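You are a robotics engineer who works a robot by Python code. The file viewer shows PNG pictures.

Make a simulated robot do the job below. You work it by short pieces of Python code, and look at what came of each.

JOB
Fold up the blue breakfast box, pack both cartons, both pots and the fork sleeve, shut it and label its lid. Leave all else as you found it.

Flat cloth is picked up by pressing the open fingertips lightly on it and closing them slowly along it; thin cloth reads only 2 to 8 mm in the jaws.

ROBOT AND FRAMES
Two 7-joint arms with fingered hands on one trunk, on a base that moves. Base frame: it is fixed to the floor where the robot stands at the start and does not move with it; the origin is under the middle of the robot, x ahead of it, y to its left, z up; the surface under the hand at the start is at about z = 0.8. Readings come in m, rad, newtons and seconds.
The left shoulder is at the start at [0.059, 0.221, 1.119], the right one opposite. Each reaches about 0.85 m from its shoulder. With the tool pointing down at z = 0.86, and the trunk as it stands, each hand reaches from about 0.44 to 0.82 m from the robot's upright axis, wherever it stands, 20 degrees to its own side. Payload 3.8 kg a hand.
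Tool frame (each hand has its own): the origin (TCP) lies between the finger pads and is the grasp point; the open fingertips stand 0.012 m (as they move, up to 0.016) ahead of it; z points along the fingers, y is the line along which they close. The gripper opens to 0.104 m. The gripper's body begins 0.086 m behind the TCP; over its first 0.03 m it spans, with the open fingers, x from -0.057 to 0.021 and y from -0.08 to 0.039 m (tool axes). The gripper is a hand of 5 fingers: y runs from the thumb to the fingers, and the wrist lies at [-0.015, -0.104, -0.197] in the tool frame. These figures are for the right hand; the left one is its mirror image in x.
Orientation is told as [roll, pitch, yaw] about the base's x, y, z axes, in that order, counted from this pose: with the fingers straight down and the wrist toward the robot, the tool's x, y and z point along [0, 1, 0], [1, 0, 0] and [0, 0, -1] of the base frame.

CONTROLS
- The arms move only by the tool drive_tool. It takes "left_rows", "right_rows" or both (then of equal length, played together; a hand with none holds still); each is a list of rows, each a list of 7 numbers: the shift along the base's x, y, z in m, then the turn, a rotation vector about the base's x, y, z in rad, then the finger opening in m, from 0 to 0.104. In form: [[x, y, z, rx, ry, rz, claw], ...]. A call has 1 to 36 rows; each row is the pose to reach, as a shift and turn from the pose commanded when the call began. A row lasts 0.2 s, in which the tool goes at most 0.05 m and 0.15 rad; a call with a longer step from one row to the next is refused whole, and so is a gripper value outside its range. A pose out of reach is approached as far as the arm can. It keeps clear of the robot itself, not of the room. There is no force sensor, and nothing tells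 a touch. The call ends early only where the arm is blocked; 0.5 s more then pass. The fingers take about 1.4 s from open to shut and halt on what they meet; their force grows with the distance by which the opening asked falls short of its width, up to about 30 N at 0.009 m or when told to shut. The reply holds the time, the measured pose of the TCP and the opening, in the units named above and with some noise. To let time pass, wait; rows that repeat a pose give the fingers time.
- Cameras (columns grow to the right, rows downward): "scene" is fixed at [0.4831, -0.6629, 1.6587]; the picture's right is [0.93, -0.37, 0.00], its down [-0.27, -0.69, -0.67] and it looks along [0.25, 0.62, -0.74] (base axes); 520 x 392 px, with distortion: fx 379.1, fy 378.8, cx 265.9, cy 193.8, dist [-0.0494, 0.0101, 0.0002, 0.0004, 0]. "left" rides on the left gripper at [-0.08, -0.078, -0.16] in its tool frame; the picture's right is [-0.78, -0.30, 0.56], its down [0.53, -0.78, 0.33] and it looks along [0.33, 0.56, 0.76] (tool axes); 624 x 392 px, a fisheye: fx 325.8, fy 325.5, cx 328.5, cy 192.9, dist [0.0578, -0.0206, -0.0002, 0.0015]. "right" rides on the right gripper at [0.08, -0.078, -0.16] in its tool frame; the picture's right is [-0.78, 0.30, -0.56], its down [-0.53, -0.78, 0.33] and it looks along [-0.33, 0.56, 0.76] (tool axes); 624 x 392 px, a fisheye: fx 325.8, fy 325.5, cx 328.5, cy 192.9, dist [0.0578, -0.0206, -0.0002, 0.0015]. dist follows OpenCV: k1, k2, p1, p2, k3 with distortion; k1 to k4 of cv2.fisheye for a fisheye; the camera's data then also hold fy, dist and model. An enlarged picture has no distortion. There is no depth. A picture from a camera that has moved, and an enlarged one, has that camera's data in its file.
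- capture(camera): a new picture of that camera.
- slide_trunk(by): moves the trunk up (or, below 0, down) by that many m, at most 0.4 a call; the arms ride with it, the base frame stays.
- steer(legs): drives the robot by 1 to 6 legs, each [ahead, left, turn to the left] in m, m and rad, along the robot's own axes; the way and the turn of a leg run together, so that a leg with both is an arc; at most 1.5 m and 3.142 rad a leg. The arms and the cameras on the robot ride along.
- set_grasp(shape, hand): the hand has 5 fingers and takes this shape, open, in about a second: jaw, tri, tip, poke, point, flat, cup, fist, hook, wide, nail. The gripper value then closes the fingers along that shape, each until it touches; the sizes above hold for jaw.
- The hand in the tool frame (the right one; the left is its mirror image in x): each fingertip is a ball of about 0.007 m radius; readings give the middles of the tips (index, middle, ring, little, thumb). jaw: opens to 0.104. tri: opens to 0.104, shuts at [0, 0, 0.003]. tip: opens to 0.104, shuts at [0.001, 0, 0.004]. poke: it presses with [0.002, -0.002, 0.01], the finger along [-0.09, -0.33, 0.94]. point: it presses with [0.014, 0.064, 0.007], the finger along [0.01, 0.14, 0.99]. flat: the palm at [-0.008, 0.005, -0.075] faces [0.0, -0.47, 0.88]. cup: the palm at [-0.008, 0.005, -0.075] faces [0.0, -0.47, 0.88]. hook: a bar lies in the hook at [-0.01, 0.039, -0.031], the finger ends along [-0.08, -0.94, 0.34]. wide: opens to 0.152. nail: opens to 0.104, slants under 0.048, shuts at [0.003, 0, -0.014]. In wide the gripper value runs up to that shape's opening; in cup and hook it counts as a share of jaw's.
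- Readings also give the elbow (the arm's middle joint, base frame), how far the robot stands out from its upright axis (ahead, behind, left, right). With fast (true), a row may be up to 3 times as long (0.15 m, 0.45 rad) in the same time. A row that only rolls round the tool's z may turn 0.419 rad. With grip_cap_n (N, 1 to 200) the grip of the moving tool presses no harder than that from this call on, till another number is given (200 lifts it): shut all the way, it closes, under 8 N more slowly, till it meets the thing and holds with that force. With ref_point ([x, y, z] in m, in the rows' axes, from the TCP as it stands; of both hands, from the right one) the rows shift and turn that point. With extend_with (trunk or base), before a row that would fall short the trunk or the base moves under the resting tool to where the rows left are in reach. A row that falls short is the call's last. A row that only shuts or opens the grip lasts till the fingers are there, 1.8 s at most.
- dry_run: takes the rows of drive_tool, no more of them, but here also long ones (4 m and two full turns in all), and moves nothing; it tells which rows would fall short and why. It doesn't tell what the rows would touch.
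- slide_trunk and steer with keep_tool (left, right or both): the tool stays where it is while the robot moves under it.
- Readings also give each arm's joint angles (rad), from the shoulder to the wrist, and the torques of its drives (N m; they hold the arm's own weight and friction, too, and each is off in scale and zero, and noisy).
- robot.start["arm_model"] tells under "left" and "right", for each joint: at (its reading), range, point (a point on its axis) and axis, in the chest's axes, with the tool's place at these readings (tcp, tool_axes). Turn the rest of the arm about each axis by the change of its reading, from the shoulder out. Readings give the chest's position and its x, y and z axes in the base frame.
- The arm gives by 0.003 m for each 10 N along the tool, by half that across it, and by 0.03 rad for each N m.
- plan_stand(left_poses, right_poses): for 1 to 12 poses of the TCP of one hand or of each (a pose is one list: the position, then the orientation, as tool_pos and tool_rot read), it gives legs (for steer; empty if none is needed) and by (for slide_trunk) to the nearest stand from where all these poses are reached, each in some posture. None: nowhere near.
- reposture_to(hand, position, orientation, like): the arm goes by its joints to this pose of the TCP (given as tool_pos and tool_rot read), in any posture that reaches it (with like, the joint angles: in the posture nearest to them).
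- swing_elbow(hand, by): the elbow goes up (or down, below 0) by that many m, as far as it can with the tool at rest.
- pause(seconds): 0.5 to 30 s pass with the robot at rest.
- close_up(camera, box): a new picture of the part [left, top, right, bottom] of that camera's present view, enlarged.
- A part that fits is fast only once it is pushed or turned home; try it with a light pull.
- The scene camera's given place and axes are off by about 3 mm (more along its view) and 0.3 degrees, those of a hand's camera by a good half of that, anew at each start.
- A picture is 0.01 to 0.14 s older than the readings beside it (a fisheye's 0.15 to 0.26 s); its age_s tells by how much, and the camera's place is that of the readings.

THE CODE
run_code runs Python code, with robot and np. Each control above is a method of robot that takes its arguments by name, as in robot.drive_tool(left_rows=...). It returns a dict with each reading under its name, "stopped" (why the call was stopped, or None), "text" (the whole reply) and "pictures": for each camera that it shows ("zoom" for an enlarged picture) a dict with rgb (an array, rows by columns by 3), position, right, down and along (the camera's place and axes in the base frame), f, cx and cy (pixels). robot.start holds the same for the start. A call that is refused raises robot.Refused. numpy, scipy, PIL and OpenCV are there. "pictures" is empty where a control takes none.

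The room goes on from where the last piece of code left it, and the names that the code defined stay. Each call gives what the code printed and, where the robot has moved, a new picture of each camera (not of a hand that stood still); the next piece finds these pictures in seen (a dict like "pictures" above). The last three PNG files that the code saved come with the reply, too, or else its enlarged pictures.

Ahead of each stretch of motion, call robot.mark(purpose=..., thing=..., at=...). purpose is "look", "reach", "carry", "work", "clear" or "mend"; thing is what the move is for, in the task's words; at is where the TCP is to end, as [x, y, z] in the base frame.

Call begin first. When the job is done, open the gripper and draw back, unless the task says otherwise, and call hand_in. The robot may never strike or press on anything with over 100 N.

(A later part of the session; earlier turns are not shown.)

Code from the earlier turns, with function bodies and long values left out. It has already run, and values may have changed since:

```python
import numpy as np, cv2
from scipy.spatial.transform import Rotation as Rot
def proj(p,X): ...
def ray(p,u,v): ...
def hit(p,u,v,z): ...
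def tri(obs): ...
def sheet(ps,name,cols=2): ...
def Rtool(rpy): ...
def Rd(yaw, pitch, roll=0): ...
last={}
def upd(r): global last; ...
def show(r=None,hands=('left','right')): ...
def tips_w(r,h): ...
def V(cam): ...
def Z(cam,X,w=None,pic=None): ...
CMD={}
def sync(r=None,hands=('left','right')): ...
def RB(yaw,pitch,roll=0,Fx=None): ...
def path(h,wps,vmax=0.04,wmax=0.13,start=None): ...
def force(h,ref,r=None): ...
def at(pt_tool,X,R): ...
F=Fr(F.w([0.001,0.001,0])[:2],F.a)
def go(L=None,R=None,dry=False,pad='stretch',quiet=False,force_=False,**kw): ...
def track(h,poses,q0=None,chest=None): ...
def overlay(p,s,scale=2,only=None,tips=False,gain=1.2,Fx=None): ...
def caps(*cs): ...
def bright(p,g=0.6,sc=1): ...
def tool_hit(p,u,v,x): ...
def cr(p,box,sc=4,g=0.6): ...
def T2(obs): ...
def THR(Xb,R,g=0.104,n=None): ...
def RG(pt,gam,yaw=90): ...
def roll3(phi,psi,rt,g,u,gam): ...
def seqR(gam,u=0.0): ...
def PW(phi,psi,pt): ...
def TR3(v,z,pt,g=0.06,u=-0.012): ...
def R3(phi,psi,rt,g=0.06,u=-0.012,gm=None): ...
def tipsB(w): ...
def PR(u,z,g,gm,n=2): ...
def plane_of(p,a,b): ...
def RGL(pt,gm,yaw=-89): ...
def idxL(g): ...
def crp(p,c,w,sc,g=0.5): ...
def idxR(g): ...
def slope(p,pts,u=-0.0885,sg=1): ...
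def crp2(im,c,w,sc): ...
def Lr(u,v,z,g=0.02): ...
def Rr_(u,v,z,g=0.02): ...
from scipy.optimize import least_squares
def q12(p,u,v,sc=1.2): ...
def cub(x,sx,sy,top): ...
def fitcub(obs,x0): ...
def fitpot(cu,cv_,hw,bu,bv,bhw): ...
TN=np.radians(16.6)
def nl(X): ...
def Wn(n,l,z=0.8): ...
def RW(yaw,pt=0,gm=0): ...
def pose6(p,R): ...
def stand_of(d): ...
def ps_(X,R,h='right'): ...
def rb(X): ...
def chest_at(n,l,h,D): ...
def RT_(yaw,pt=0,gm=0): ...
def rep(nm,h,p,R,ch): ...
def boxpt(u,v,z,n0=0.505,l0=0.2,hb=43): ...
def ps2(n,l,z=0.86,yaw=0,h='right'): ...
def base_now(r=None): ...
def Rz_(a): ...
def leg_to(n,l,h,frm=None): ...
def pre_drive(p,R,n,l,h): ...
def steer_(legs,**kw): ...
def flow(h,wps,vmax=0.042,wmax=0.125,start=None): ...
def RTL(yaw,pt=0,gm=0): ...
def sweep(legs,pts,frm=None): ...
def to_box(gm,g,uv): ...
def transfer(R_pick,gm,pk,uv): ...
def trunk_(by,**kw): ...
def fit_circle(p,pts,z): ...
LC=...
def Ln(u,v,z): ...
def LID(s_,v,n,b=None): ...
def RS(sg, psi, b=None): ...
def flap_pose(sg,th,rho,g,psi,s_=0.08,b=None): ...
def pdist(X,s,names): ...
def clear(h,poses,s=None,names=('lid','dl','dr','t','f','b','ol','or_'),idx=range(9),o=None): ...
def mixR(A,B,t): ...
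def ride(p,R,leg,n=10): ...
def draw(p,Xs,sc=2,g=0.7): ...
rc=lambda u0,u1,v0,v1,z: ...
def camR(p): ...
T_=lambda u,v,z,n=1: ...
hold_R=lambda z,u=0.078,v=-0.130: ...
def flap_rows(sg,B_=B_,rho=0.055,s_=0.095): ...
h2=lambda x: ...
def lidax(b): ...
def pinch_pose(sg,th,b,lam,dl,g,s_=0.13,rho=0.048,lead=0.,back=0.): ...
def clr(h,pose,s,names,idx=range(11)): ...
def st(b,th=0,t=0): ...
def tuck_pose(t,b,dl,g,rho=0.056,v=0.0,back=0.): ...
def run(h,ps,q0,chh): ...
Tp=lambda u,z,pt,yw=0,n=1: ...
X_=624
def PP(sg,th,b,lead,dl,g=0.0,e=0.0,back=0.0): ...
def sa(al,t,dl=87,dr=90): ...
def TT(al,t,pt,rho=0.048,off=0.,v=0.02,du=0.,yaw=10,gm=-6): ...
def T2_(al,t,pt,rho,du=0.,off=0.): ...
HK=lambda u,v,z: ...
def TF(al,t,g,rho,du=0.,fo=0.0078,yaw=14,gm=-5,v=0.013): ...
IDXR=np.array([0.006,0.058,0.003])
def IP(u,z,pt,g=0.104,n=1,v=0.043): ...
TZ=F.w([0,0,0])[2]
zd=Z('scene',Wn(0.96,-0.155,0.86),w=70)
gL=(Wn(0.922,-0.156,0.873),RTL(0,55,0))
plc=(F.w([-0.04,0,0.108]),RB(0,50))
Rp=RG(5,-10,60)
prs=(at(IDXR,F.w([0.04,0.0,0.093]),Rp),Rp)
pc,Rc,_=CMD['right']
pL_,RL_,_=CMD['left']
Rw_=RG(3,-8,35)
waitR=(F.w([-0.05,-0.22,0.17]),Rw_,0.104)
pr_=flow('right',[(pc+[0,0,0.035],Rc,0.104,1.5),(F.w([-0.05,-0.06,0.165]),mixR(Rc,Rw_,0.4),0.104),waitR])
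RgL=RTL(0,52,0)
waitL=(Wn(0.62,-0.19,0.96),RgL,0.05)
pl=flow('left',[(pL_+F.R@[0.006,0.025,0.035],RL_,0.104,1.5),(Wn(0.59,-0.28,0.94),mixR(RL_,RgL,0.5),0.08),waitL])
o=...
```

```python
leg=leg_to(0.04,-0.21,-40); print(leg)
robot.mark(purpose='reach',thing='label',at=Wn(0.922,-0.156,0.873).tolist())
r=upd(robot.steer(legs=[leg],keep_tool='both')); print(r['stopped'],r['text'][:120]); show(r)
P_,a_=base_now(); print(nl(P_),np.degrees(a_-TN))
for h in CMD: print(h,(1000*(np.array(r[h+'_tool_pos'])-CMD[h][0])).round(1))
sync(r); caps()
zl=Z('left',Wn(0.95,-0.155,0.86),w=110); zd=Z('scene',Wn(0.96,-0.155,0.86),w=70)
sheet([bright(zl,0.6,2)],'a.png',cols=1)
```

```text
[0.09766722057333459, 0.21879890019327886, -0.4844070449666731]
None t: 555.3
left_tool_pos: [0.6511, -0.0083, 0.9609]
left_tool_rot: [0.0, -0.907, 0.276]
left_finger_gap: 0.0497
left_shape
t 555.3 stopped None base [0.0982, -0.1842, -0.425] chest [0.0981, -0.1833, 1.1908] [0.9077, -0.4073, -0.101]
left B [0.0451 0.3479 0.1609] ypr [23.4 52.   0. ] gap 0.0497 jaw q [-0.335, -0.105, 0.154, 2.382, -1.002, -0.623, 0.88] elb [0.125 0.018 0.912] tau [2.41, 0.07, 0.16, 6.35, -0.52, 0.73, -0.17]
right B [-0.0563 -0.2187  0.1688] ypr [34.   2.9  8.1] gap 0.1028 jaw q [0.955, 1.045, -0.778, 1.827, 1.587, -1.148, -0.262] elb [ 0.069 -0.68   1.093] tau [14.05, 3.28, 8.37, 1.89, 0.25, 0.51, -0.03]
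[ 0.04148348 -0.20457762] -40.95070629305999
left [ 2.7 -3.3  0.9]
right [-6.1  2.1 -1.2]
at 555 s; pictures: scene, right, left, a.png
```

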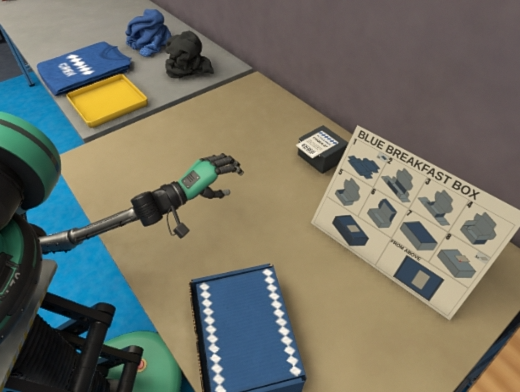

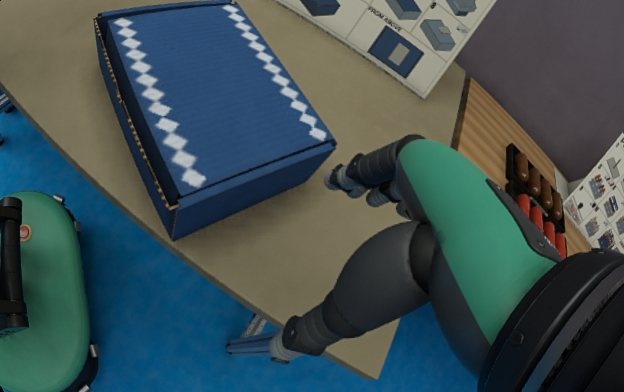

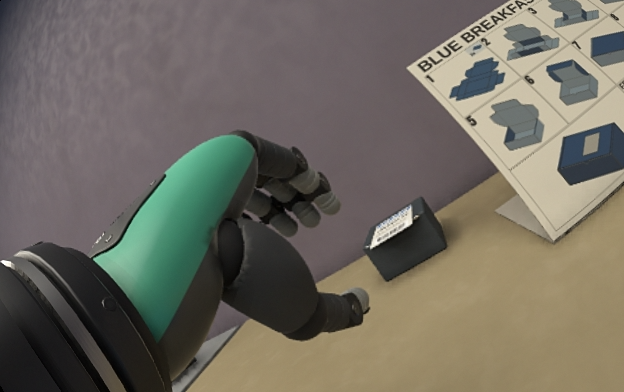

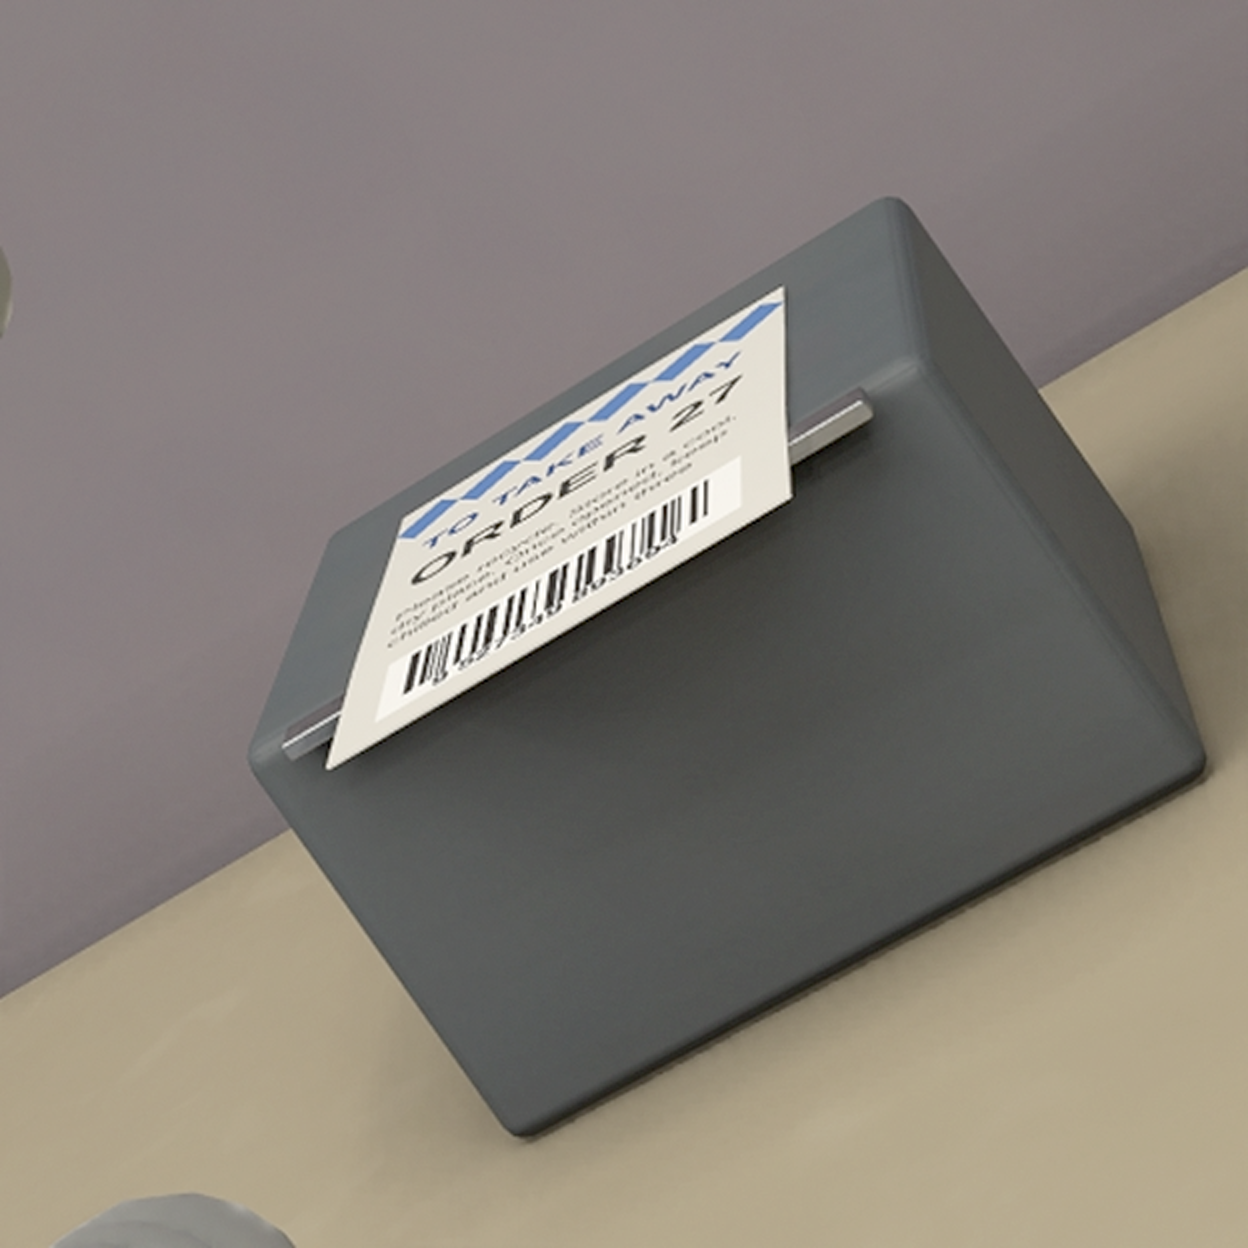

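```python
Lp={}
for k,a,b in (('FL',(327,769),(246,351)),('FR',(791,497),(492,543)),('BL',(403,517),(634,135)),('BR',(783,286),(885,313)),('barL',(283,746),(295,278)),('barR',(868,396),(620,522))):
    o1,d1=zl['position'],ray(zl,h2(a[0]),h2(a[1])); o2,d2=zd['position'],ray(zd,h2(b[0]),h2(b[1]))
    t=np.linalg.lstsq(np.c_[d1,-d2],o2-o1,rcond=None)[0]; X=o1+t[0]*d1; Lp[k]=X; print(k,nl(X).round(4),X[2].round(4),'miss',round(np.linalg.norm(X-o2-t[1]*d2)*1000,1))
print(np.linalg.norm(Lp['FL']-Lp['FR']),np.linalg.norm(Lp['FL']-Lp['BL']),np.linalg.norm(Lp['FR']-Lp['BR']))
```

```text
FL [ 0.9132 -0.1177] 0.8716 miss 1.8
FR [ 0.9132 -0.1943] 0.8718 miss 2.0
BL [ 1.0279 -0.1176] 0.8725 miss 2.7
BR [ 1.0283 -0.194 ] 0.8725 miss 2.5
barL [ 0.9375 -0.1061] 0.8715 miss 1.8
barR [ 0.9375 -0.2073] 0.8722 miss 2.9
0.07661001889880222 0.11461285468853379 0.11505888086524452
at 555 s; pictures: none, as the robot has not moved
```

```python
RgL=RTL(0,60,0); PINCH=np.array([0,0,0.0035])
GP=lambda n,z,g,l=-0.159,R=None:(at(PINCH,Wn(n,l,z),RgL if R is None else R),RgL if R is None else R,g)
pl=flow('left',[GP(0.80,0.895,0.04),GP(0.885,0.8735,0.036)])
m,em,o=track('left',pl+[GP(0.926,0.8735,0.036)]); print(len(pl),round(m,2),round(em,4),o[-1][0].round(2),'wrist z',o[-1][2][5][2].round(3),'elbow z',min(x[2][3][2] for x in o).round(3))
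robot.mark(purpose='reach',thing='label',at=GP(0.926,0.8735,0)[0].tolist())
r=go(L=pl); print([np.r_[nl(x),x[2]].round(4).tolist() for x in tips_w(r,'left')])
caps('left','scene'); zl2=Z('left',Wn(0.915,-0.155,0.873),w=220); zd2=Z('scene',Wn(0.92,-0.155,0.87),w=88)
def dots(p,Xs,g=0.6,sc=1):
    im=bright(p,g,sc).copy()
    for u,v in proj(p,np.array(Xs)): cv2.circle(im,(int(round((u+.5)*sc-.5)),int(round((v+.5)*sc-.5))),3,(255,0,0),1)
    return im
Xs=list(Lp.values())+list(tips_w(r,'left'))
sheet([dots(zl2,Xs),dots(zd2,Xs,0.7)],'a.png')
```

```text
7 0.26 0.0 [ 0.47  0.49  0.07  0.96 -1.74 -0.47  2.18] wrist z 0.883 elbow z 0.897
t 557.3 stopped None base [0.0982, -0.1843, -0.425] chest [0.0965, -0.1831, 1.1916] [0.9078, -0.4072, -0.1]
left B [0.2685 0.4886 0.0757] ypr [24.4 60.1 -0.3] gap 0.0367 jaw q [0.3, 0.436, 0.15, 1.208, -1.609, -0.471, 1.991] elb [0.353 0.085 0.936] tau [7.11, 4.6, 3.3, 6.18, -0.43, -0.49, -0.19]
  err left [0.2 2.2 0.4] rot [-0.1 -0.2 -0.1] tipsB [[0.2849, 0.4893, 0.0955], [0.2791, 0.5056, 0.0946], [0.2688, 0.5187, 0.0968], [0.2544, 0.5289, 0.1061], [0.2589, 0.4842, 0.0519]]
[[0.8983, -0.1631, 0.8955], [0.8997, -0.1459, 0.8946], [0.8956, -0.1297, 0.8968], [0.8867, -0.1145, 0.9061], [0.8725, -0.1571, 0.8519]]
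at 557 s; pictures: scene, left, a.png
```

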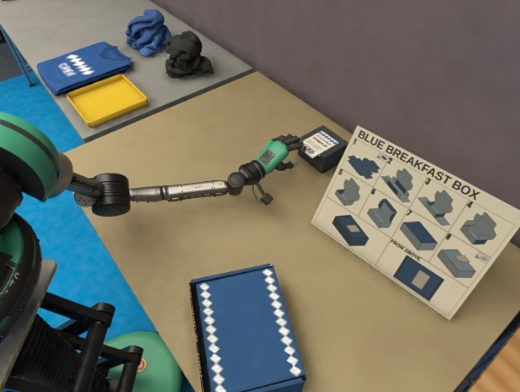

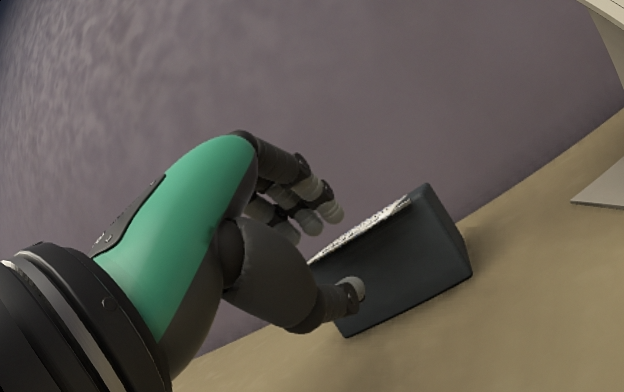

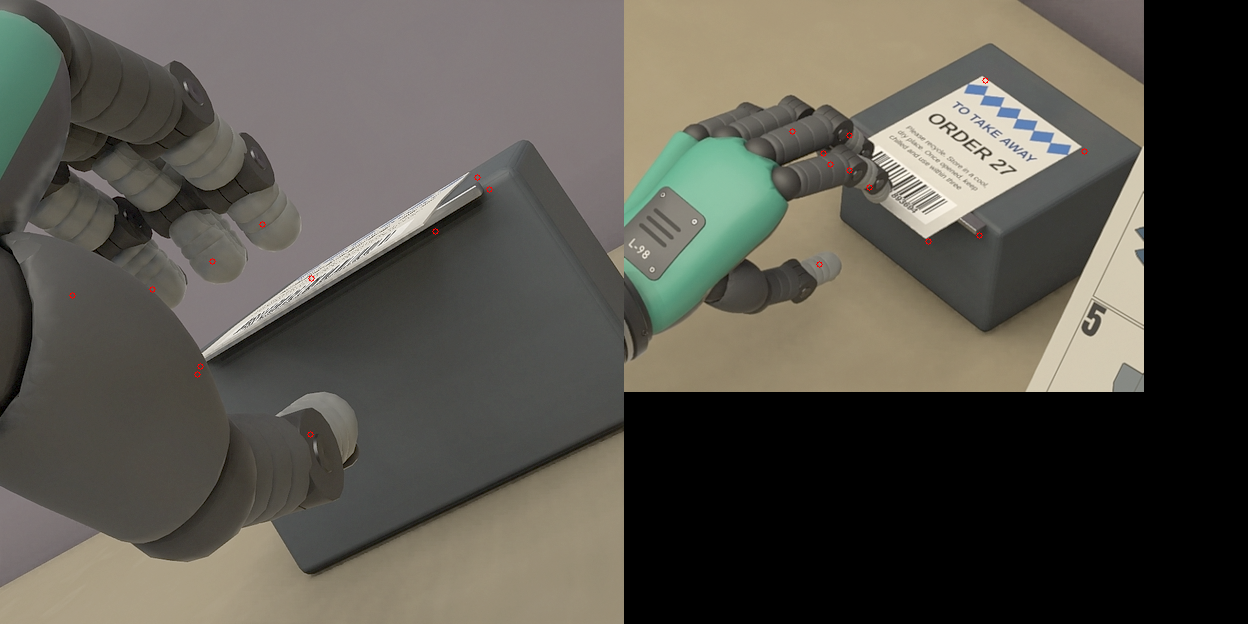

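```python
g1=GP(0.9255,0.8742,0.036,l=-0.160)
r=go(L=path('left',[g1+(3,)])); ref=last
r=go(L=[(g1[0],g1[1],0.0)],grip_cap_n=200); print([np.r_[nl(x),x[2]].round(4).tolist() for x in tips_w(r,'left')],force('left',ref))
caps('left','scene'); zl2=Z('left',Wn(0.93,-0.165,0.873),w=200); zd2=Z('scene',Wn(0.95,-0.155,0.87),w=88)
Xs=list(Lp.values())
sheet([dots(zl2,Xs),dots(zd2,Xs,0.7)],'a.png')
```

```text
t 558.4 stopped None base [0.0982, -0.1843, -0.425] chest [0.0998, -0.183, 1.1905] [0.9078, -0.4072, -0.1007]
left B [0.307  0.5034 0.0755] ypr [24.3 60.  -0.2] gap 0.0368 jaw q [0.469, 0.506, 0.04, 0.967, -1.709, -0.482, 2.175] elb [0.395 0.086 0.96 ] tau [8.2, 4.72, 3.25, 5.84, -0.39, -0.68, -0.18]
  err left [ 1.3  1.4 -0.5] rot [-0.1 -0.  -0.1] tipsB [[0.3235, 0.5041, 0.0953], [0.3177, 0.5204, 0.0944], [0.3073, 0.5335, 0.0966], [0.2929, 0.5436, 0.1059], [0.2973, 0.499, 0.0517]]
t 560.6 stopped None base [0.0982, -0.1842, -0.425] chest [0.0977, -0.1817, 1.1908] [0.9079, -0.4072, -0.0999]
left B [0.3053 0.5015 0.0788] ypr [23.8 60.5  0.2] gap 0.0015 jaw q [0.469, 0.508, 0.04, 0.97, -1.712, -0.483, 2.173] elb [0.395 0.086 0.96 ] tau [5.72, 3.49, 1.69, 3.28, 0.05, 0.1, 0.0]
  err left [-0.4 -0.6  2.9] rot [ 0.3 -0.4 -0.1] tipsB [[0.3143, 0.4977, 0.0829], [0.3073, 0.5138, 0.0848], [0.2974, 0.5288, 0.0832], [0.2811, 0.5365, 0.0903], [0.3052, 0.5004, 0.076]]
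[[0.9286, -0.1675, 0.8829], [0.9288, -0.1499, 0.8848], [0.9259, -0.1322, 0.8832], [0.9141, -0.1185, 0.8903], [0.9214, -0.1613, 0.876]] [-3.5 -0.6  5.7]
at 561 s; pictures: scene, left, a.png
```

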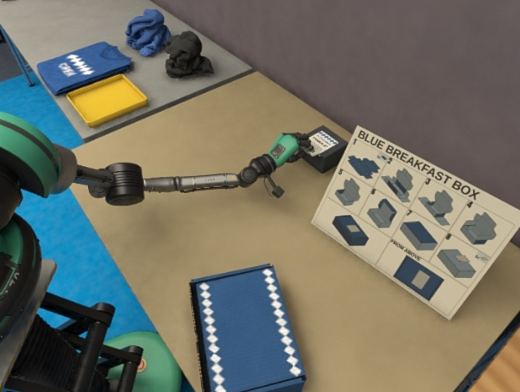

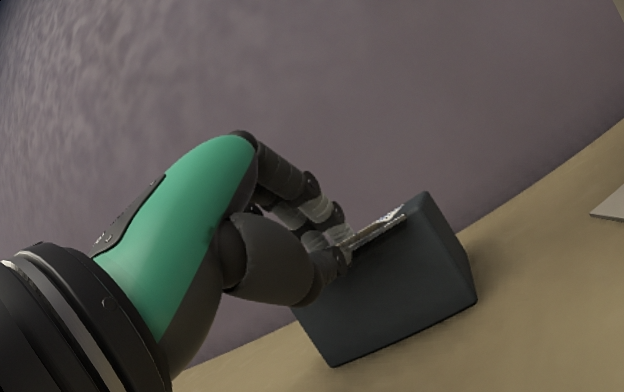

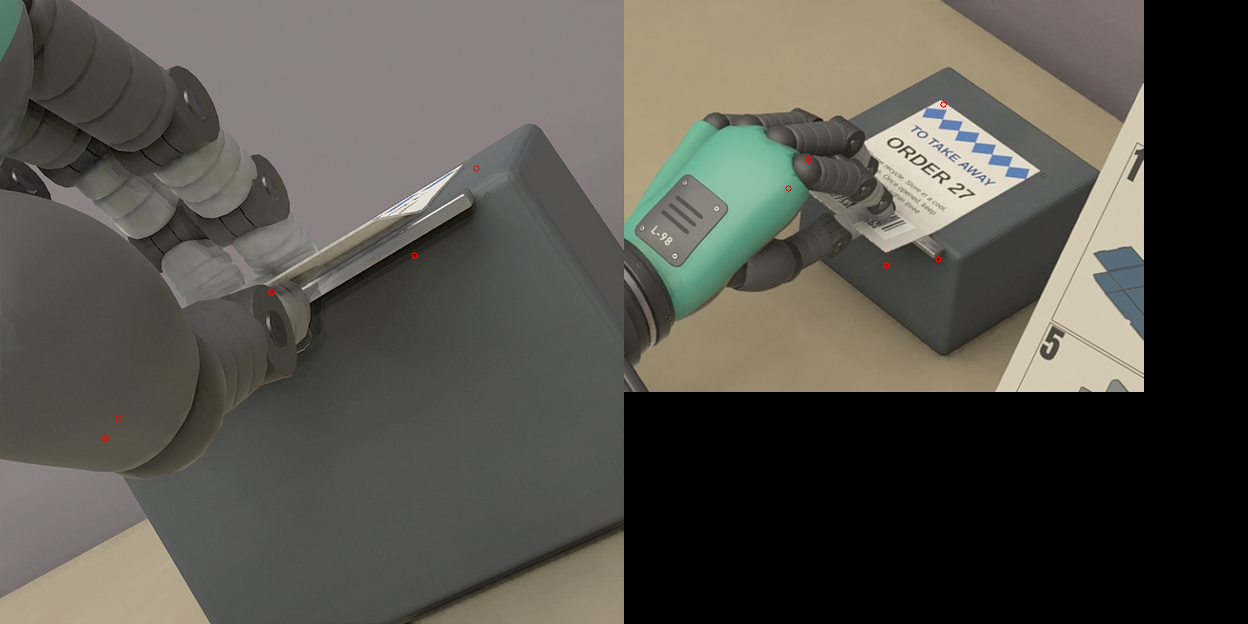

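```python
pl=path('left',[GP(0.9245,0.890,0.0,l=-0.160)+(2,),GP(0.922,0.910,0.0,l=-0.160)+(2,)])
robot.mark(purpose='work',thing='label (peel it off)',at=pl[-1][0].tolist())
r=go(L=pl); print([np.r_[nl(x),x[2]].round(4).tolist() for x in tips_w(r,'left')],force('left',ref))
caps('left','scene'); zl2=Z('left',Wn(0.94,-0.165,0.89),w=240); zd2=Z('scene',Wn(0.95,-0.155,0.87),w=88)
sheet([dots(zl2,Xs),dots(zd2,Xs,0.7)],'a.png')
```

```text
t 562.0 stopped None base [0.0982, -0.1843, -0.425] chest [0.098, -0.1832, 1.191] [0.9078, -0.4073, -0.1006]
left B [0.3028 0.5008 0.1113] ypr [24.3 59.9 -0.2] gap 0.0001 jaw q [0.426, 0.459, 0.169, 1.134, -1.538, -0.4, 1.887] elb [0.383 0.078 0.95 ] tau [8.65, 5.32, 2.6, 6.17, -0.53, -0.55, -0.09]
  err left [ 0.3  0.2 -0.5] rot [-0.1  0.  -0.1] tipsB [[0.3116, 0.4992, 0.1155], [0.3025, 0.5144, 0.1155], [0.2896, 0.524, 0.1112], [0.2783, 0.5363, 0.121], [0.3025, 0.4999, 0.1102]]
[[0.9267, -0.165, 0.9155], [0.9247, -0.1474, 0.9155], [0.9168, -0.1334, 0.9112], [0.9115, -0.1175, 0.921], [0.9187, -0.1606, 0.9102]] [-1.2  0.3 -0.5]
at 562 s; pictures: scene, left, a.png
```

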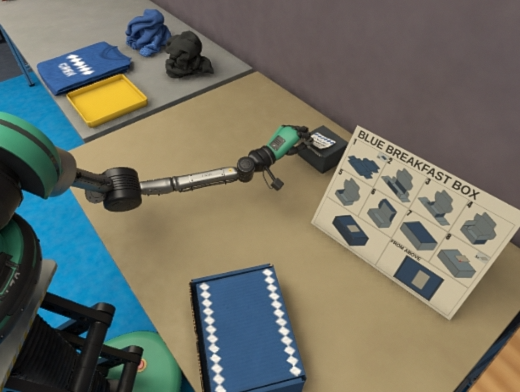

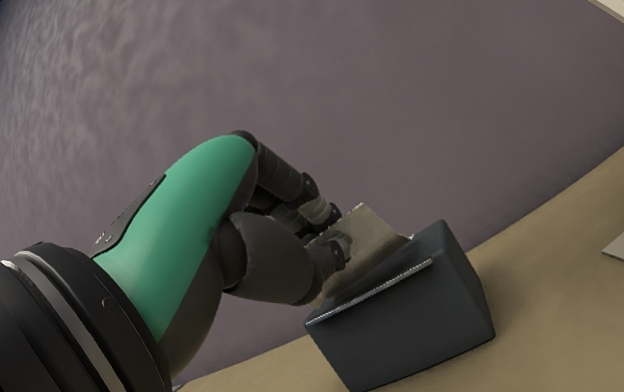

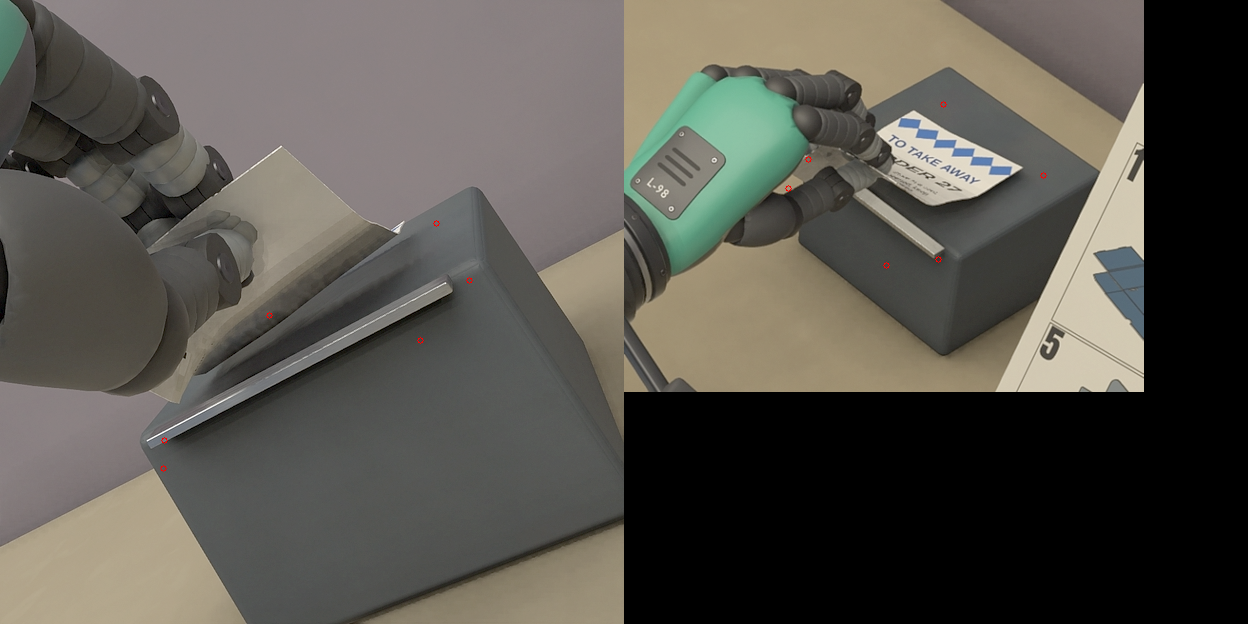

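```python
Rc1=RB(6,60)
hov=(at(PINCH,F.w([-0.03,0.03,0.205]),RB(0,60)),RB(0,60),0.0)
pl=flow('left',[GP(0.91,0.965,0.0,l=-0.161),GP(0.83,1.0,0.0,l=-0.175),GP(0.62,1.005,0.0,l=-0.30,R=mixR(RgL,hov[1],0.6)),hov],vmax=0.036)
m,em,o=track('left',pl); print(len(pl),round(m,2),round(em,4),o[-1][0].round(2),[round(float(x[0][3]),2) for x in o])
print(go(L=pl,dry=True))
robot.mark(purpose='carry',thing='label',at=F.w([-0.04,0,0.11]).tolist())
r=go(L=pl[:6]); pl_rest=pl[6:]
caps(); X=np.array(r['left_tool_pos'])+[0.02,0,-0.04]; zl2=Z('left',X,w=300); zd2=Z('scene',X,w=100); zr2=Z('right',X,w=104)
sheet([bright(zl2,0.6),bright(zr2,0.6),bright(zd2,0.7)],'a.png')
```

```text
18 0.16 0.0 [-0.07  0.08 -0.79  2.21 -1.52 -1.05  1.11] [1.28, 1.41, 1.6, 1.77, 1.88, 1.99, 2.08, 2.16, 2.22, 2.27, 2.31, 2.34, 2.35, 2.35, 2.33, 2.31, 2.26, 2.21]
dry 18 rows: every row is in reach
True
t 563.9 stopped None base [0.0982, -0.1843, -0.425] chest [0.0983, -0.1835, 1.1895] [0.9077, -0.4072, -0.1014]
left B [0.1811 0.4024 0.2041] ypr [20.2 59.9 -0.3] gap 0.0013 jaw q [0.017, 0.365, 0.216, 1.995, -0.826, -0.637, 1.075] elb [0.276 0.101 0.914] tau [5.63, 3.67, 3.25, 5.73, -0.62, 0.64, -0.09]
  err left [ 0.   0.5 -0.2] rot [-0.2  0.  -0.2] tipsB [[0.1897, 0.4002, 0.2083], [0.1837, 0.4125, 0.2069], [0.1696, 0.4265, 0.204], [0.1592, 0.4396, 0.2138], [0.1815, 0.3996, 0.2031]]
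at 564 s; pictures: scene, left, a.png
```

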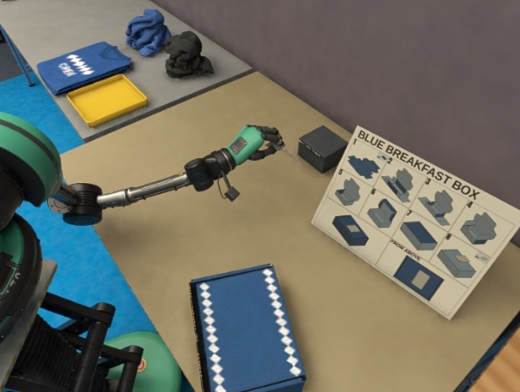

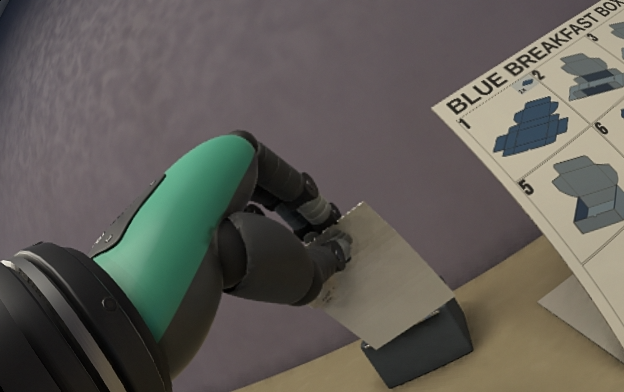

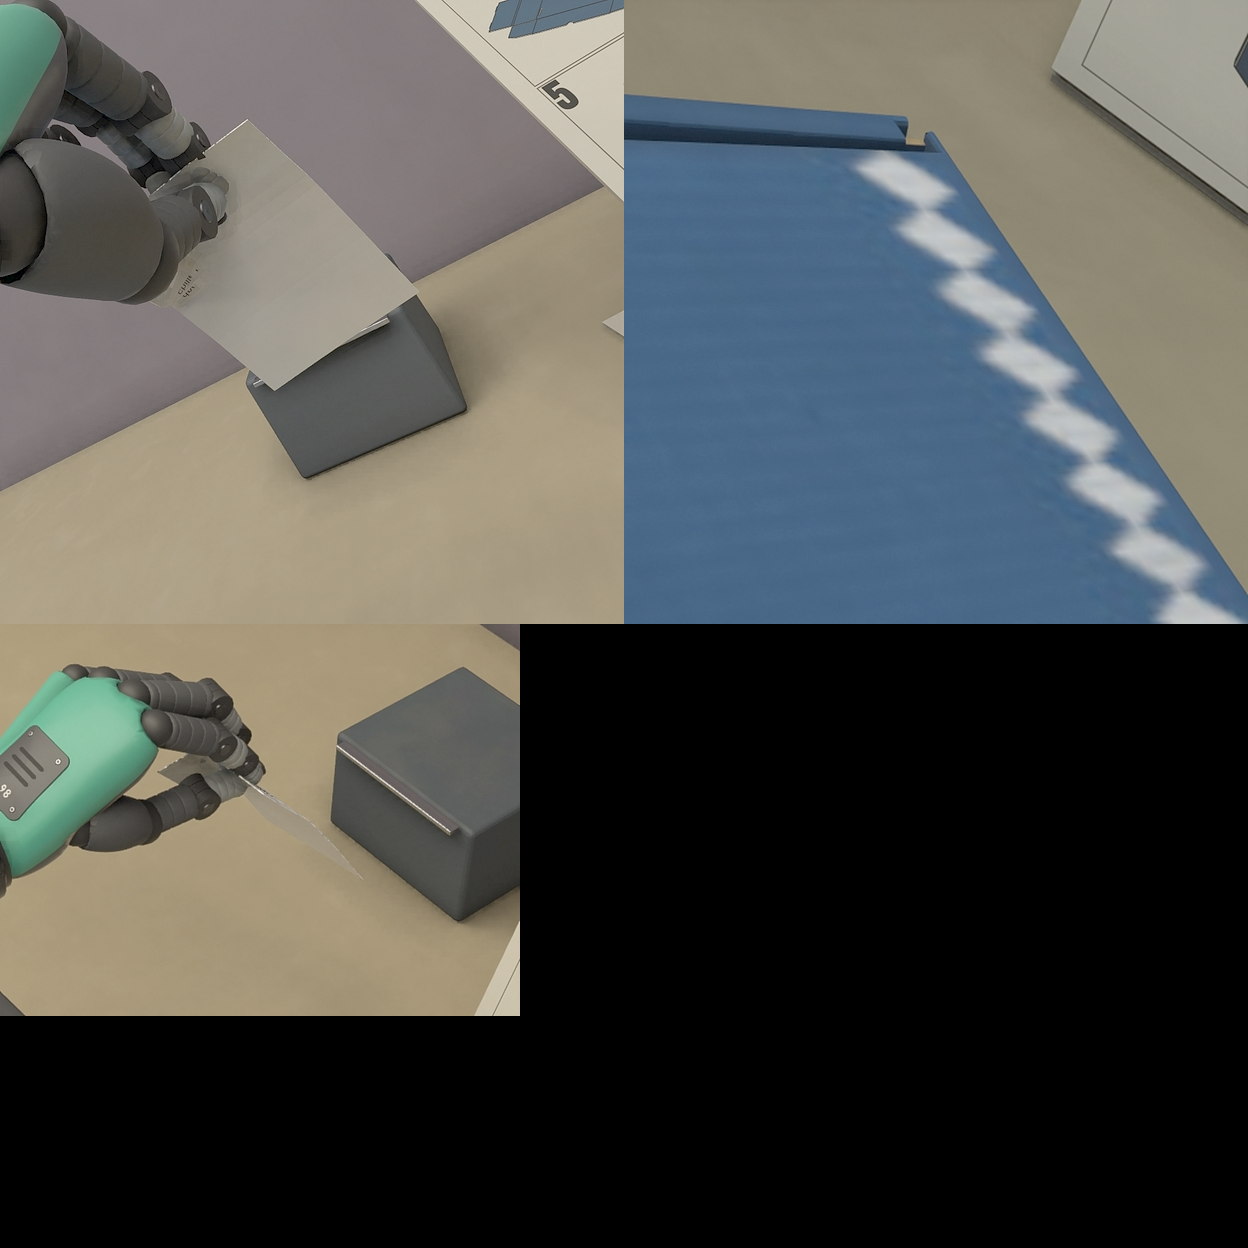

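```python
LW,LL=0.0766,0.1147
cornersL={'NR':(0,-LW/2),'NL':(0,LW/2),'FR':(LL,-LW/2),'FL':(LL,LW/2)}
def fit_label(obs,x0):
    def res(x):
        R=Rot.from_rotvec(x[3:]).as_matrix(); o=[]
        for p,u,v,k in obs: o+=list(np.cross(x[:3]+R@np.r_[cornersL[k],0]-p['position'],ray(p,u,v))*1000)
        return np.array(o)
    r_=least_squares(res,x0); return r_.x,np.sqrt(np.mean(r_.fun**2))
obs=[(zl2,246,120,'NR'),(zl2,418,293,'FR'),(zl2,274,390,'FL'),(zd2,362,879-624,'FR'),(zd2,159,772-624,'NL')]
pT,RT=np.array(last['left_tool_pos']),Rtool(last['left_tool_rot'])
x0=np.r_[pT,Rot.from_matrix(F.R@Rot.from_euler('ZY',[20,50],degrees=True).as_matrix()).as_rotvec()]
x,rms=fit_label(obs,x0); Rl=Rot.from_rotvec(x[3:]).as_matrix(); print(rms)
LABT={k:RT.T@(x[:3]+Rl@np.r_[c,0]-pT) for k,c in cornersL.items()}; print({k:v.round(4).tolist() for k,v in LABT.items()})
print('in hand frame (yaw removed):',{k:(Rd(0,60)@v).round(4).tolist() for k,v in LABT.items()})
print('label ypr',Rot.from_matrix(Rd(0,60)@RT.T@Rl).as_euler('ZYX',degrees=True).round(1))
print('tips in label',[(Rl.T@(t-x[:3])).round(4).tolist() for t in tips_w(last,'left')])
Xs=[x[:3]+Rl@np.r_[c,0] for c in cornersL.values()]
sheet([dots(zl2,Xs),dots(zd2,Xs,0.7)],'a.png')
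```

```text
3.0533923691493414
{'NR': [-0.0371, 0.0055, -0.0097], 'NL': [0.036, -0.0156, -0.0191], 'FR': [-0.0354, -0.0366, 0.097], 'FL': [0.0376, -0.0577, 0.0876]}
in hand frame (yaw removed): {'NR': [-0.0056, -0.0371, 0.0096], 'NL': [-0.0243, 0.036, -0.0039], 'FR': [0.0657, -0.0354, -0.0802], 'FL': [0.047, 0.0376, -0.0937]}
label ypr [  1.3  51.5 -16.4]
tips in label [[0.0128, -0.01, 0.0161], [0.0131, 0.0036, 0.0183], [0.0103, 0.0233, 0.0157], [-0.0004, 0.038, 0.0223], [0.0119, -0.005, 0.0077]]
at 564 s; pictures: a.png
```

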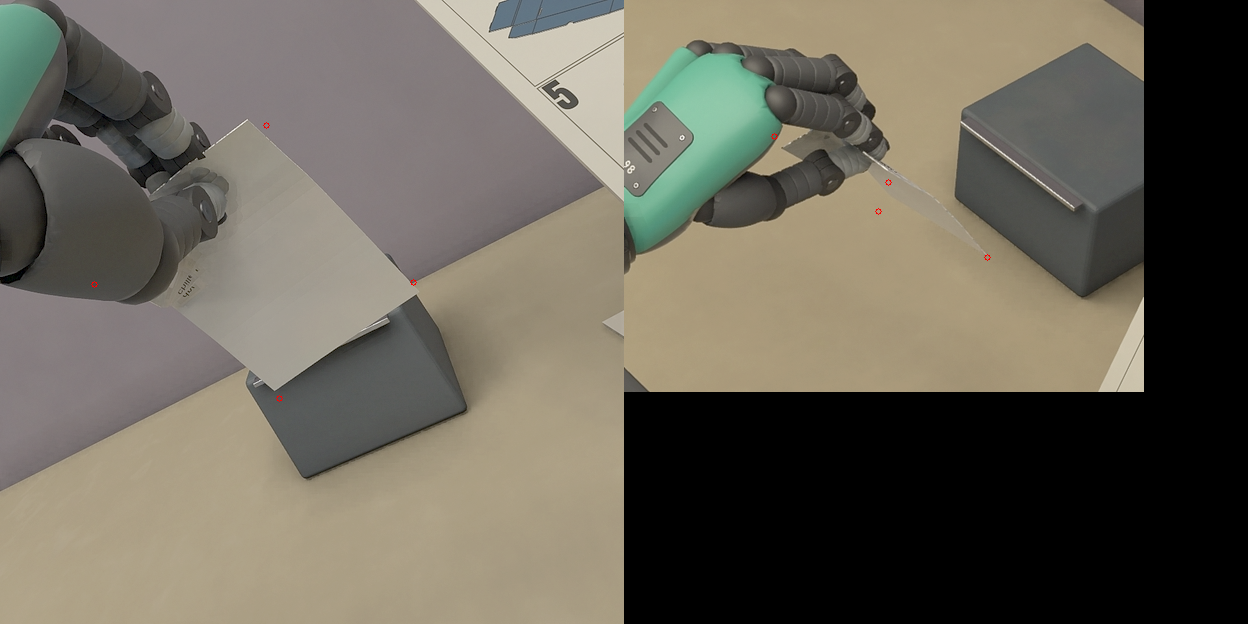

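```python
ax=np.array([np.cos(np.radians(50)),0,-np.sin(np.radians(50))])
Rhov=F.R@Rot.from_rotvec(ax*np.radians(14)).as_matrix()@Rd(-1,62)
hov=(at(PINCH,F.w([-0.002,-0.004,0.195]),Rhov),Rhov,0.0)
pl=flow('left',[GP(0.62,1.005,0.0,l=-0.30,R=mixR(CMD['left'][1],Rhov,0.5)),(hov[0]+F.R@[-0.005,0.05,0.008],mixR(CMD['left'][1],Rhov,0.92),0.0),hov+(2,)],vmax=0.038)
Rpp=RG(2,-8,72); preP=(at(IDXR,F.w([0.045,-0.10,0.15]),Rpp),Rpp,0.104)
pr_=flow('right',[preP])
for h,x in (('left',pl),('right',pr_)):
    m,em,o=track(h,x); print(h,len(x),round(m,2),round(em,4),o[-1][0].round(2),F.b(o[-1][2][5]).round(2),F.b(o[-1][2][3]).round(2))
print(F.b(hov[0]+Rhov@[-0.08,-0.078,-0.16]).round(2),F.b(preP[0]+Rpp@[0.08,-0.078,-0.16]).round(2))
r=go(L=pl,R=pr_)
caps(); X=F.w([0.03,0,0.14]); zl2=Z('left',X,w=300); zd2=Z('scene',X,w=130); zr2=Z('right',X,w=260)
sheet([bright(zl2,0.6),bright(zr2,0.6),bright(zd2,0.7)],'a.png')
```

```text
left 13 0.12 0.0 [ 0.01  0.14 -0.73  2.16 -1.31 -0.83  0.95] [-0.22  0.06  0.2 ] [-0.38  0.32  0.09]
right 6 0.49 0.0 [ 1.29  0.46 -0.97  1.04  1.72 -1.52 -1.02] [ 0.04 -0.28  0.34] [-0.29 -0.3   0.3 ]
[-0.2  -0.05  0.19] [-0.05 -0.22  0.32]
t 567.4 stopped None base [0.0982, -0.1843, -0.425] chest [0.0981, -0.1838, 1.1898] [0.9077, -0.4072, -0.1011]
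left B [-0.0038 -0.0043  0.1971] ypr [-27.6  59.9  18.1] gap 0.0002 jaw q [0.091, 0.222, -0.792, 2.161, -1.269, -0.932, 0.995] elb [0.261 0.035 0.898] tau [3.98, -2.27, 1.55, 6.33, -0.78, 0.54, -0.08]
right B [ 0.0328 -0.1582  0.1504] ypr [72.1  1.9  7.9] gap 0.1028 jaw q [1.267, 0.443, -0.922, 1.042, 1.674, -1.541, -1.026] elb [ 0.239 -0.604  1.097] tau [19.86, 0.45, 6.29, 3.15, 0.52, 0.19, -0.03]
  err left [ 1.3 -0.7  0.4] rot [-0.  -0.2  0. ] tipsB [[0.0006, -0.0123, 0.1995], [0.0026, 0.0073, 0.2028], [-0.0009, 0.0218, 0.2011], [-0.0035, 0.0368, 0.2132], [-0.0037, -0.0033, 0.1949]]
  err right [-0.3 -1.   0.3] rot [-0.1 -0.1  0.1] tipsB [[0.043, -0.104, 0.1483], [0.0612, -0.1047, 0.147], [0.0778, -0.1101, 0.1489], [0.0914, -0.1211, 0.1632], [0.0144, -0.2149, 0.146]]
at 567 s; pictures: scene, right, left, a.png
```

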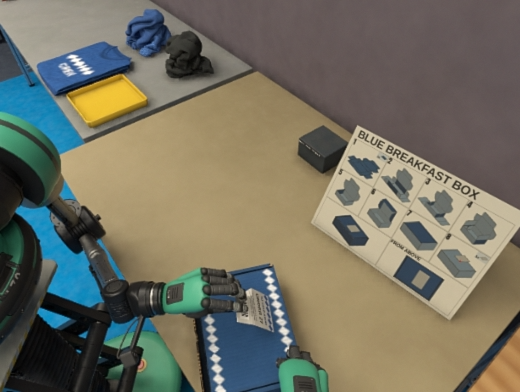

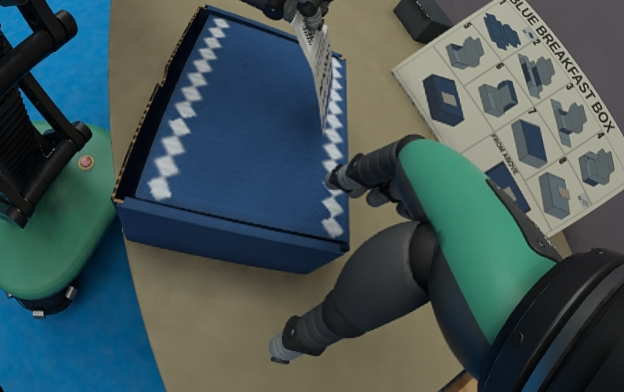

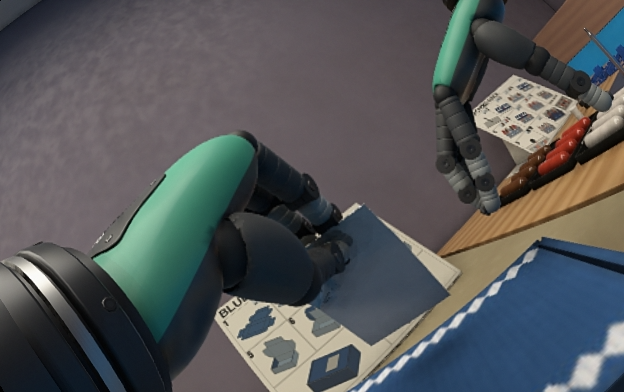

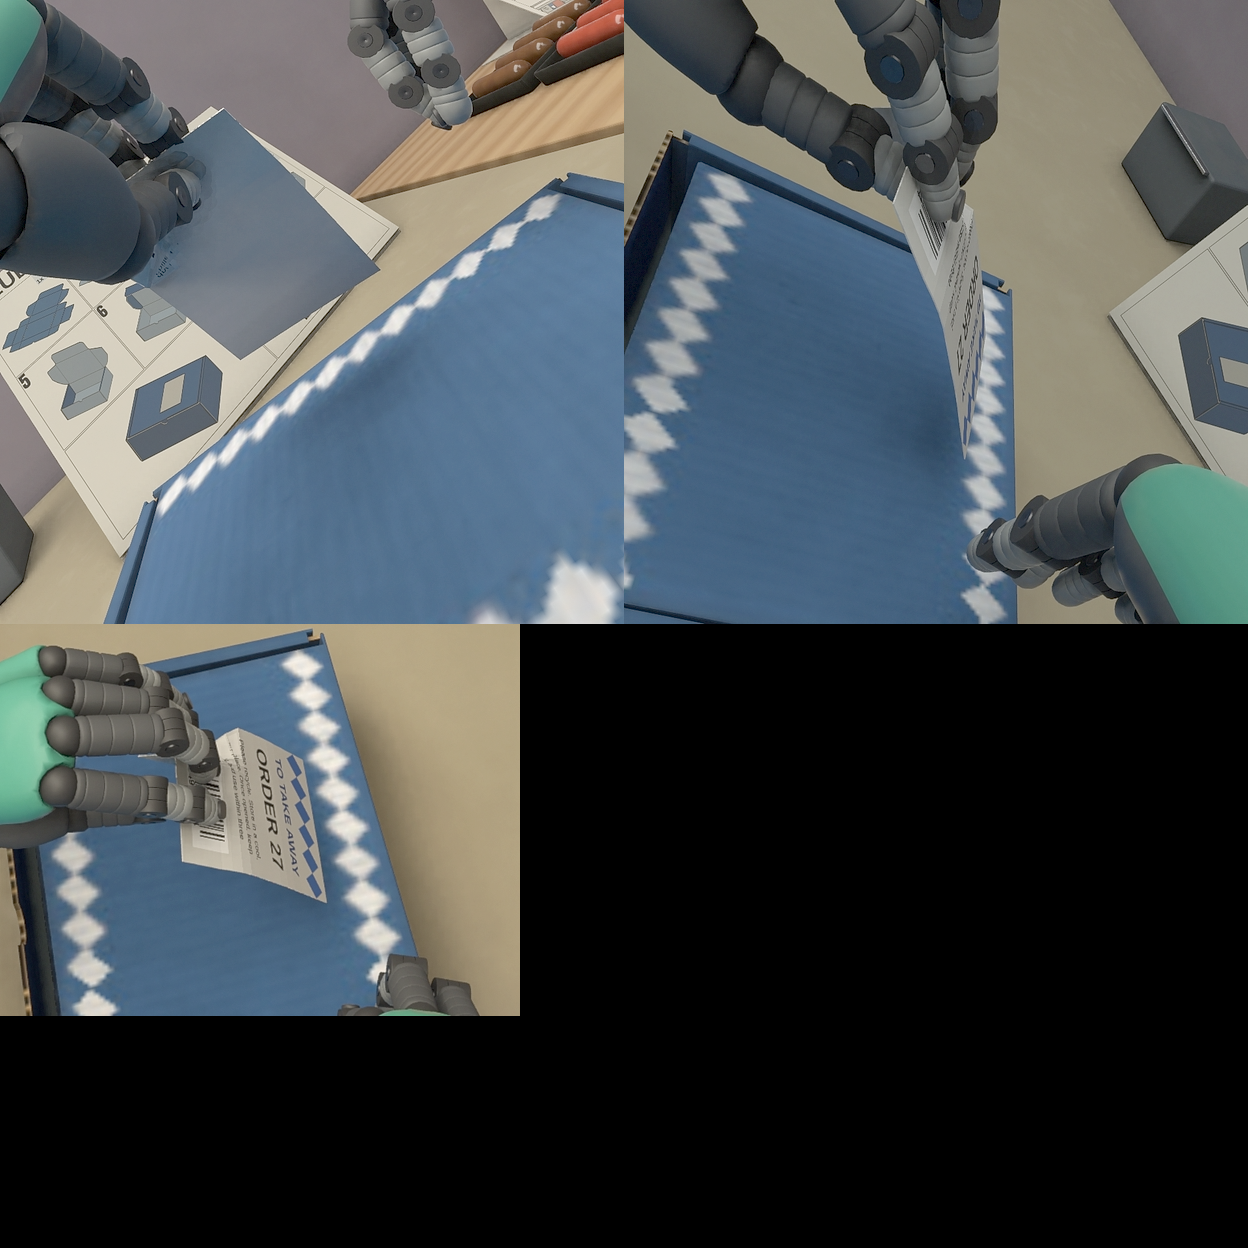

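```python
for k,obs in (('FR',[(zl2,379,269),(zr2,965-X_,460),(zd2,326,903-X_)]),('FL',[(zl2,241,359),(zd2,302,755-X_)]),('NR',[(zl2,224,109),(zr2,893-X_,201),(zd2,182,861-X_)]),('hingeL',[(zl2,155,495),(zr2,1011-X_,291),(zd2,323,636-X_)])):
    X,res=tri(obs); print(k,F.b(X).round(4),res)
pR=V('right'); pL=V('left')
for nm,p,u,v in (('lid front-left R',zr2,698-X_,162),('hinge right L',zl2,561,180),('hinge left L',zl2,155,495),('lid front-right R',pR,134,196),('hinge right R',pR,347,243)):
    print(nm,F.b(hit(p,u,v,0.8+0.0862)).round(4))
sheet([overlay(zl2,sa(0,86),1,only=('lid','sl','sr')),overlay(pR,sa(0,86),1,only=('lid','sl','sr'))],'a.png')
```

```text
FR [ 0.0535 -0.0376  0.113 ] [0.0011 0.0008 0.0018]
FL [0.0616 0.0395 0.1176] [0.0004 0.0004]
NR [-0.0159 -0.0373  0.2046] [0.0014 0.0014 0.0023]
hingeL [0.0971 0.1331 0.0814] [0.0021 0.0021 0.0031]
lid front-left R [-0.0834  0.1177  0.0862]
hinge right L [ 0.081  -0.124   0.0862]
hinge left L [0.0825 0.1265 0.0862]
lid front-right R [-0.0866 -0.1203  0.0862]
hinge right R [ 0.0903 -0.1217  0.0862]
at 567 s; pictures: a.png
```

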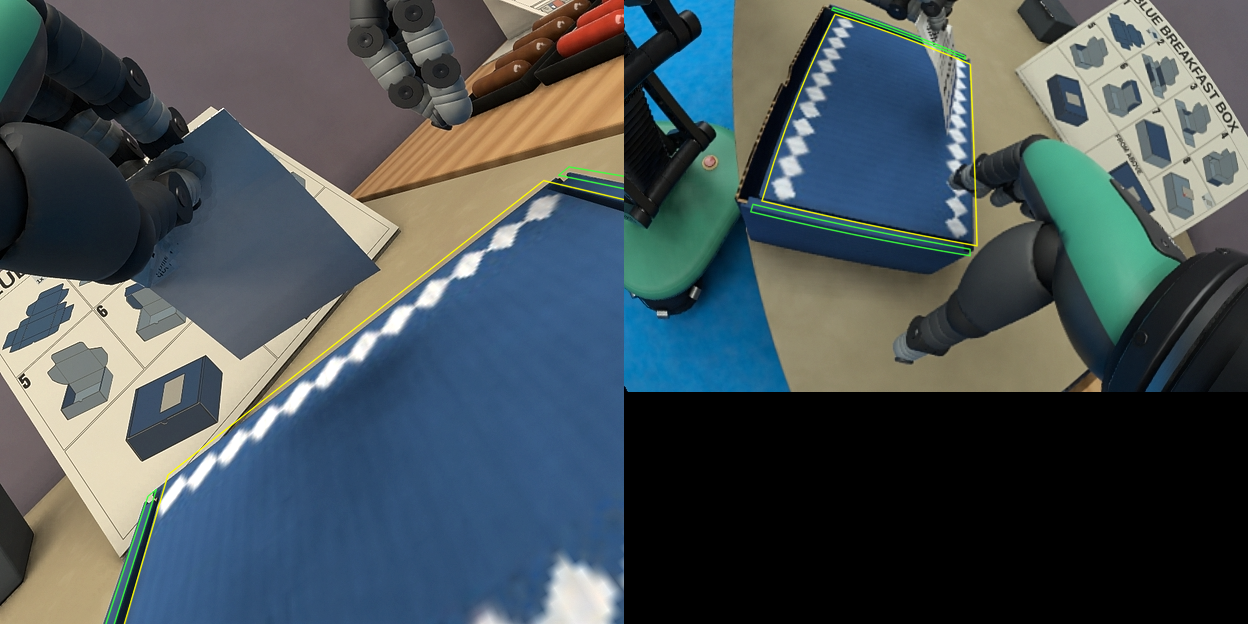

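```python
Rlay=F.R@Rot.from_rotvec(ax*np.radians(10)).as_matrix()@Rd(-1,62); Rlay2=F.R@Rot.from_rotvec(ax*np.radians(10)).as_matrix()@Rd(-1,59)
LP=lambda u,z,R,n=1,g=0.0:(at(PINCH,F.w([u,-0.004,z]),R),R,g,n)
pl=path('left',[LP(0.002,0.178,Rlay,2),LP(0.001,0.165,Rlay,2),LP(-0.010,0.153,Rlay,1),LP(-0.019,0.141,Rlay,1),LP(-0.0255,0.129,Rlay2,1),LP(-0.030,0.118,Rlay2,2)])
print([clr('left',x,sa(0,86),('lid','f','sl'),idx=[6,7,8,9]) for x in pl[-2:]])
robot.mark(purpose='carry',thing='label',at=pl[-1][0].tolist())
r=go(L=pl)
caps(); X=F.w([0.01,0,0.095]); zl2=Z('left',X,w=300); zd2=Z('scene',X,w=130); zr2=Z('right',X,w=240)
tgtL=[F.w([0.0045+a*LL/2,b*LW/2,0.0862]) for a in (-1,1) for b in (-1,1)]
sheet([dots(zl2,tgtL),dots(zr2,tgtL),dots(zd2,tgtL,0.7)],'a.png')
```

```text
[(16, 7), (11, 7)]
t 569.7 stopped None base [0.0982, -0.1843, -0.425] chest [0.098, -0.1828, 1.1904] [0.9078, -0.4073, -0.1005]
left B [-0.0327 -0.0025  0.1193] ypr [-19.1  57.9  12.1] gap 0.0 jaw q [0.019, 0.243, -0.88, 2.014, -1.47, -1.037, 1.278] elb [0.242 0.05  0.896] tau [3.41, -2.58, 1.07, 6.42, -0.85, 0.2, -0.19]
  err left [ 0.3  1.2 -0.5] rot [ 0.   0.  -0.1] tipsB [[-0.0327, -0.0064, 0.1178], [-0.0272, 0.0086, 0.1239], [-0.0317, 0.0242, 0.1209], [-0.0345, 0.0388, 0.1338], [-0.0323, 0.0029, 0.1166]]
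at 570 s; pictures: scene, left, a.png
```

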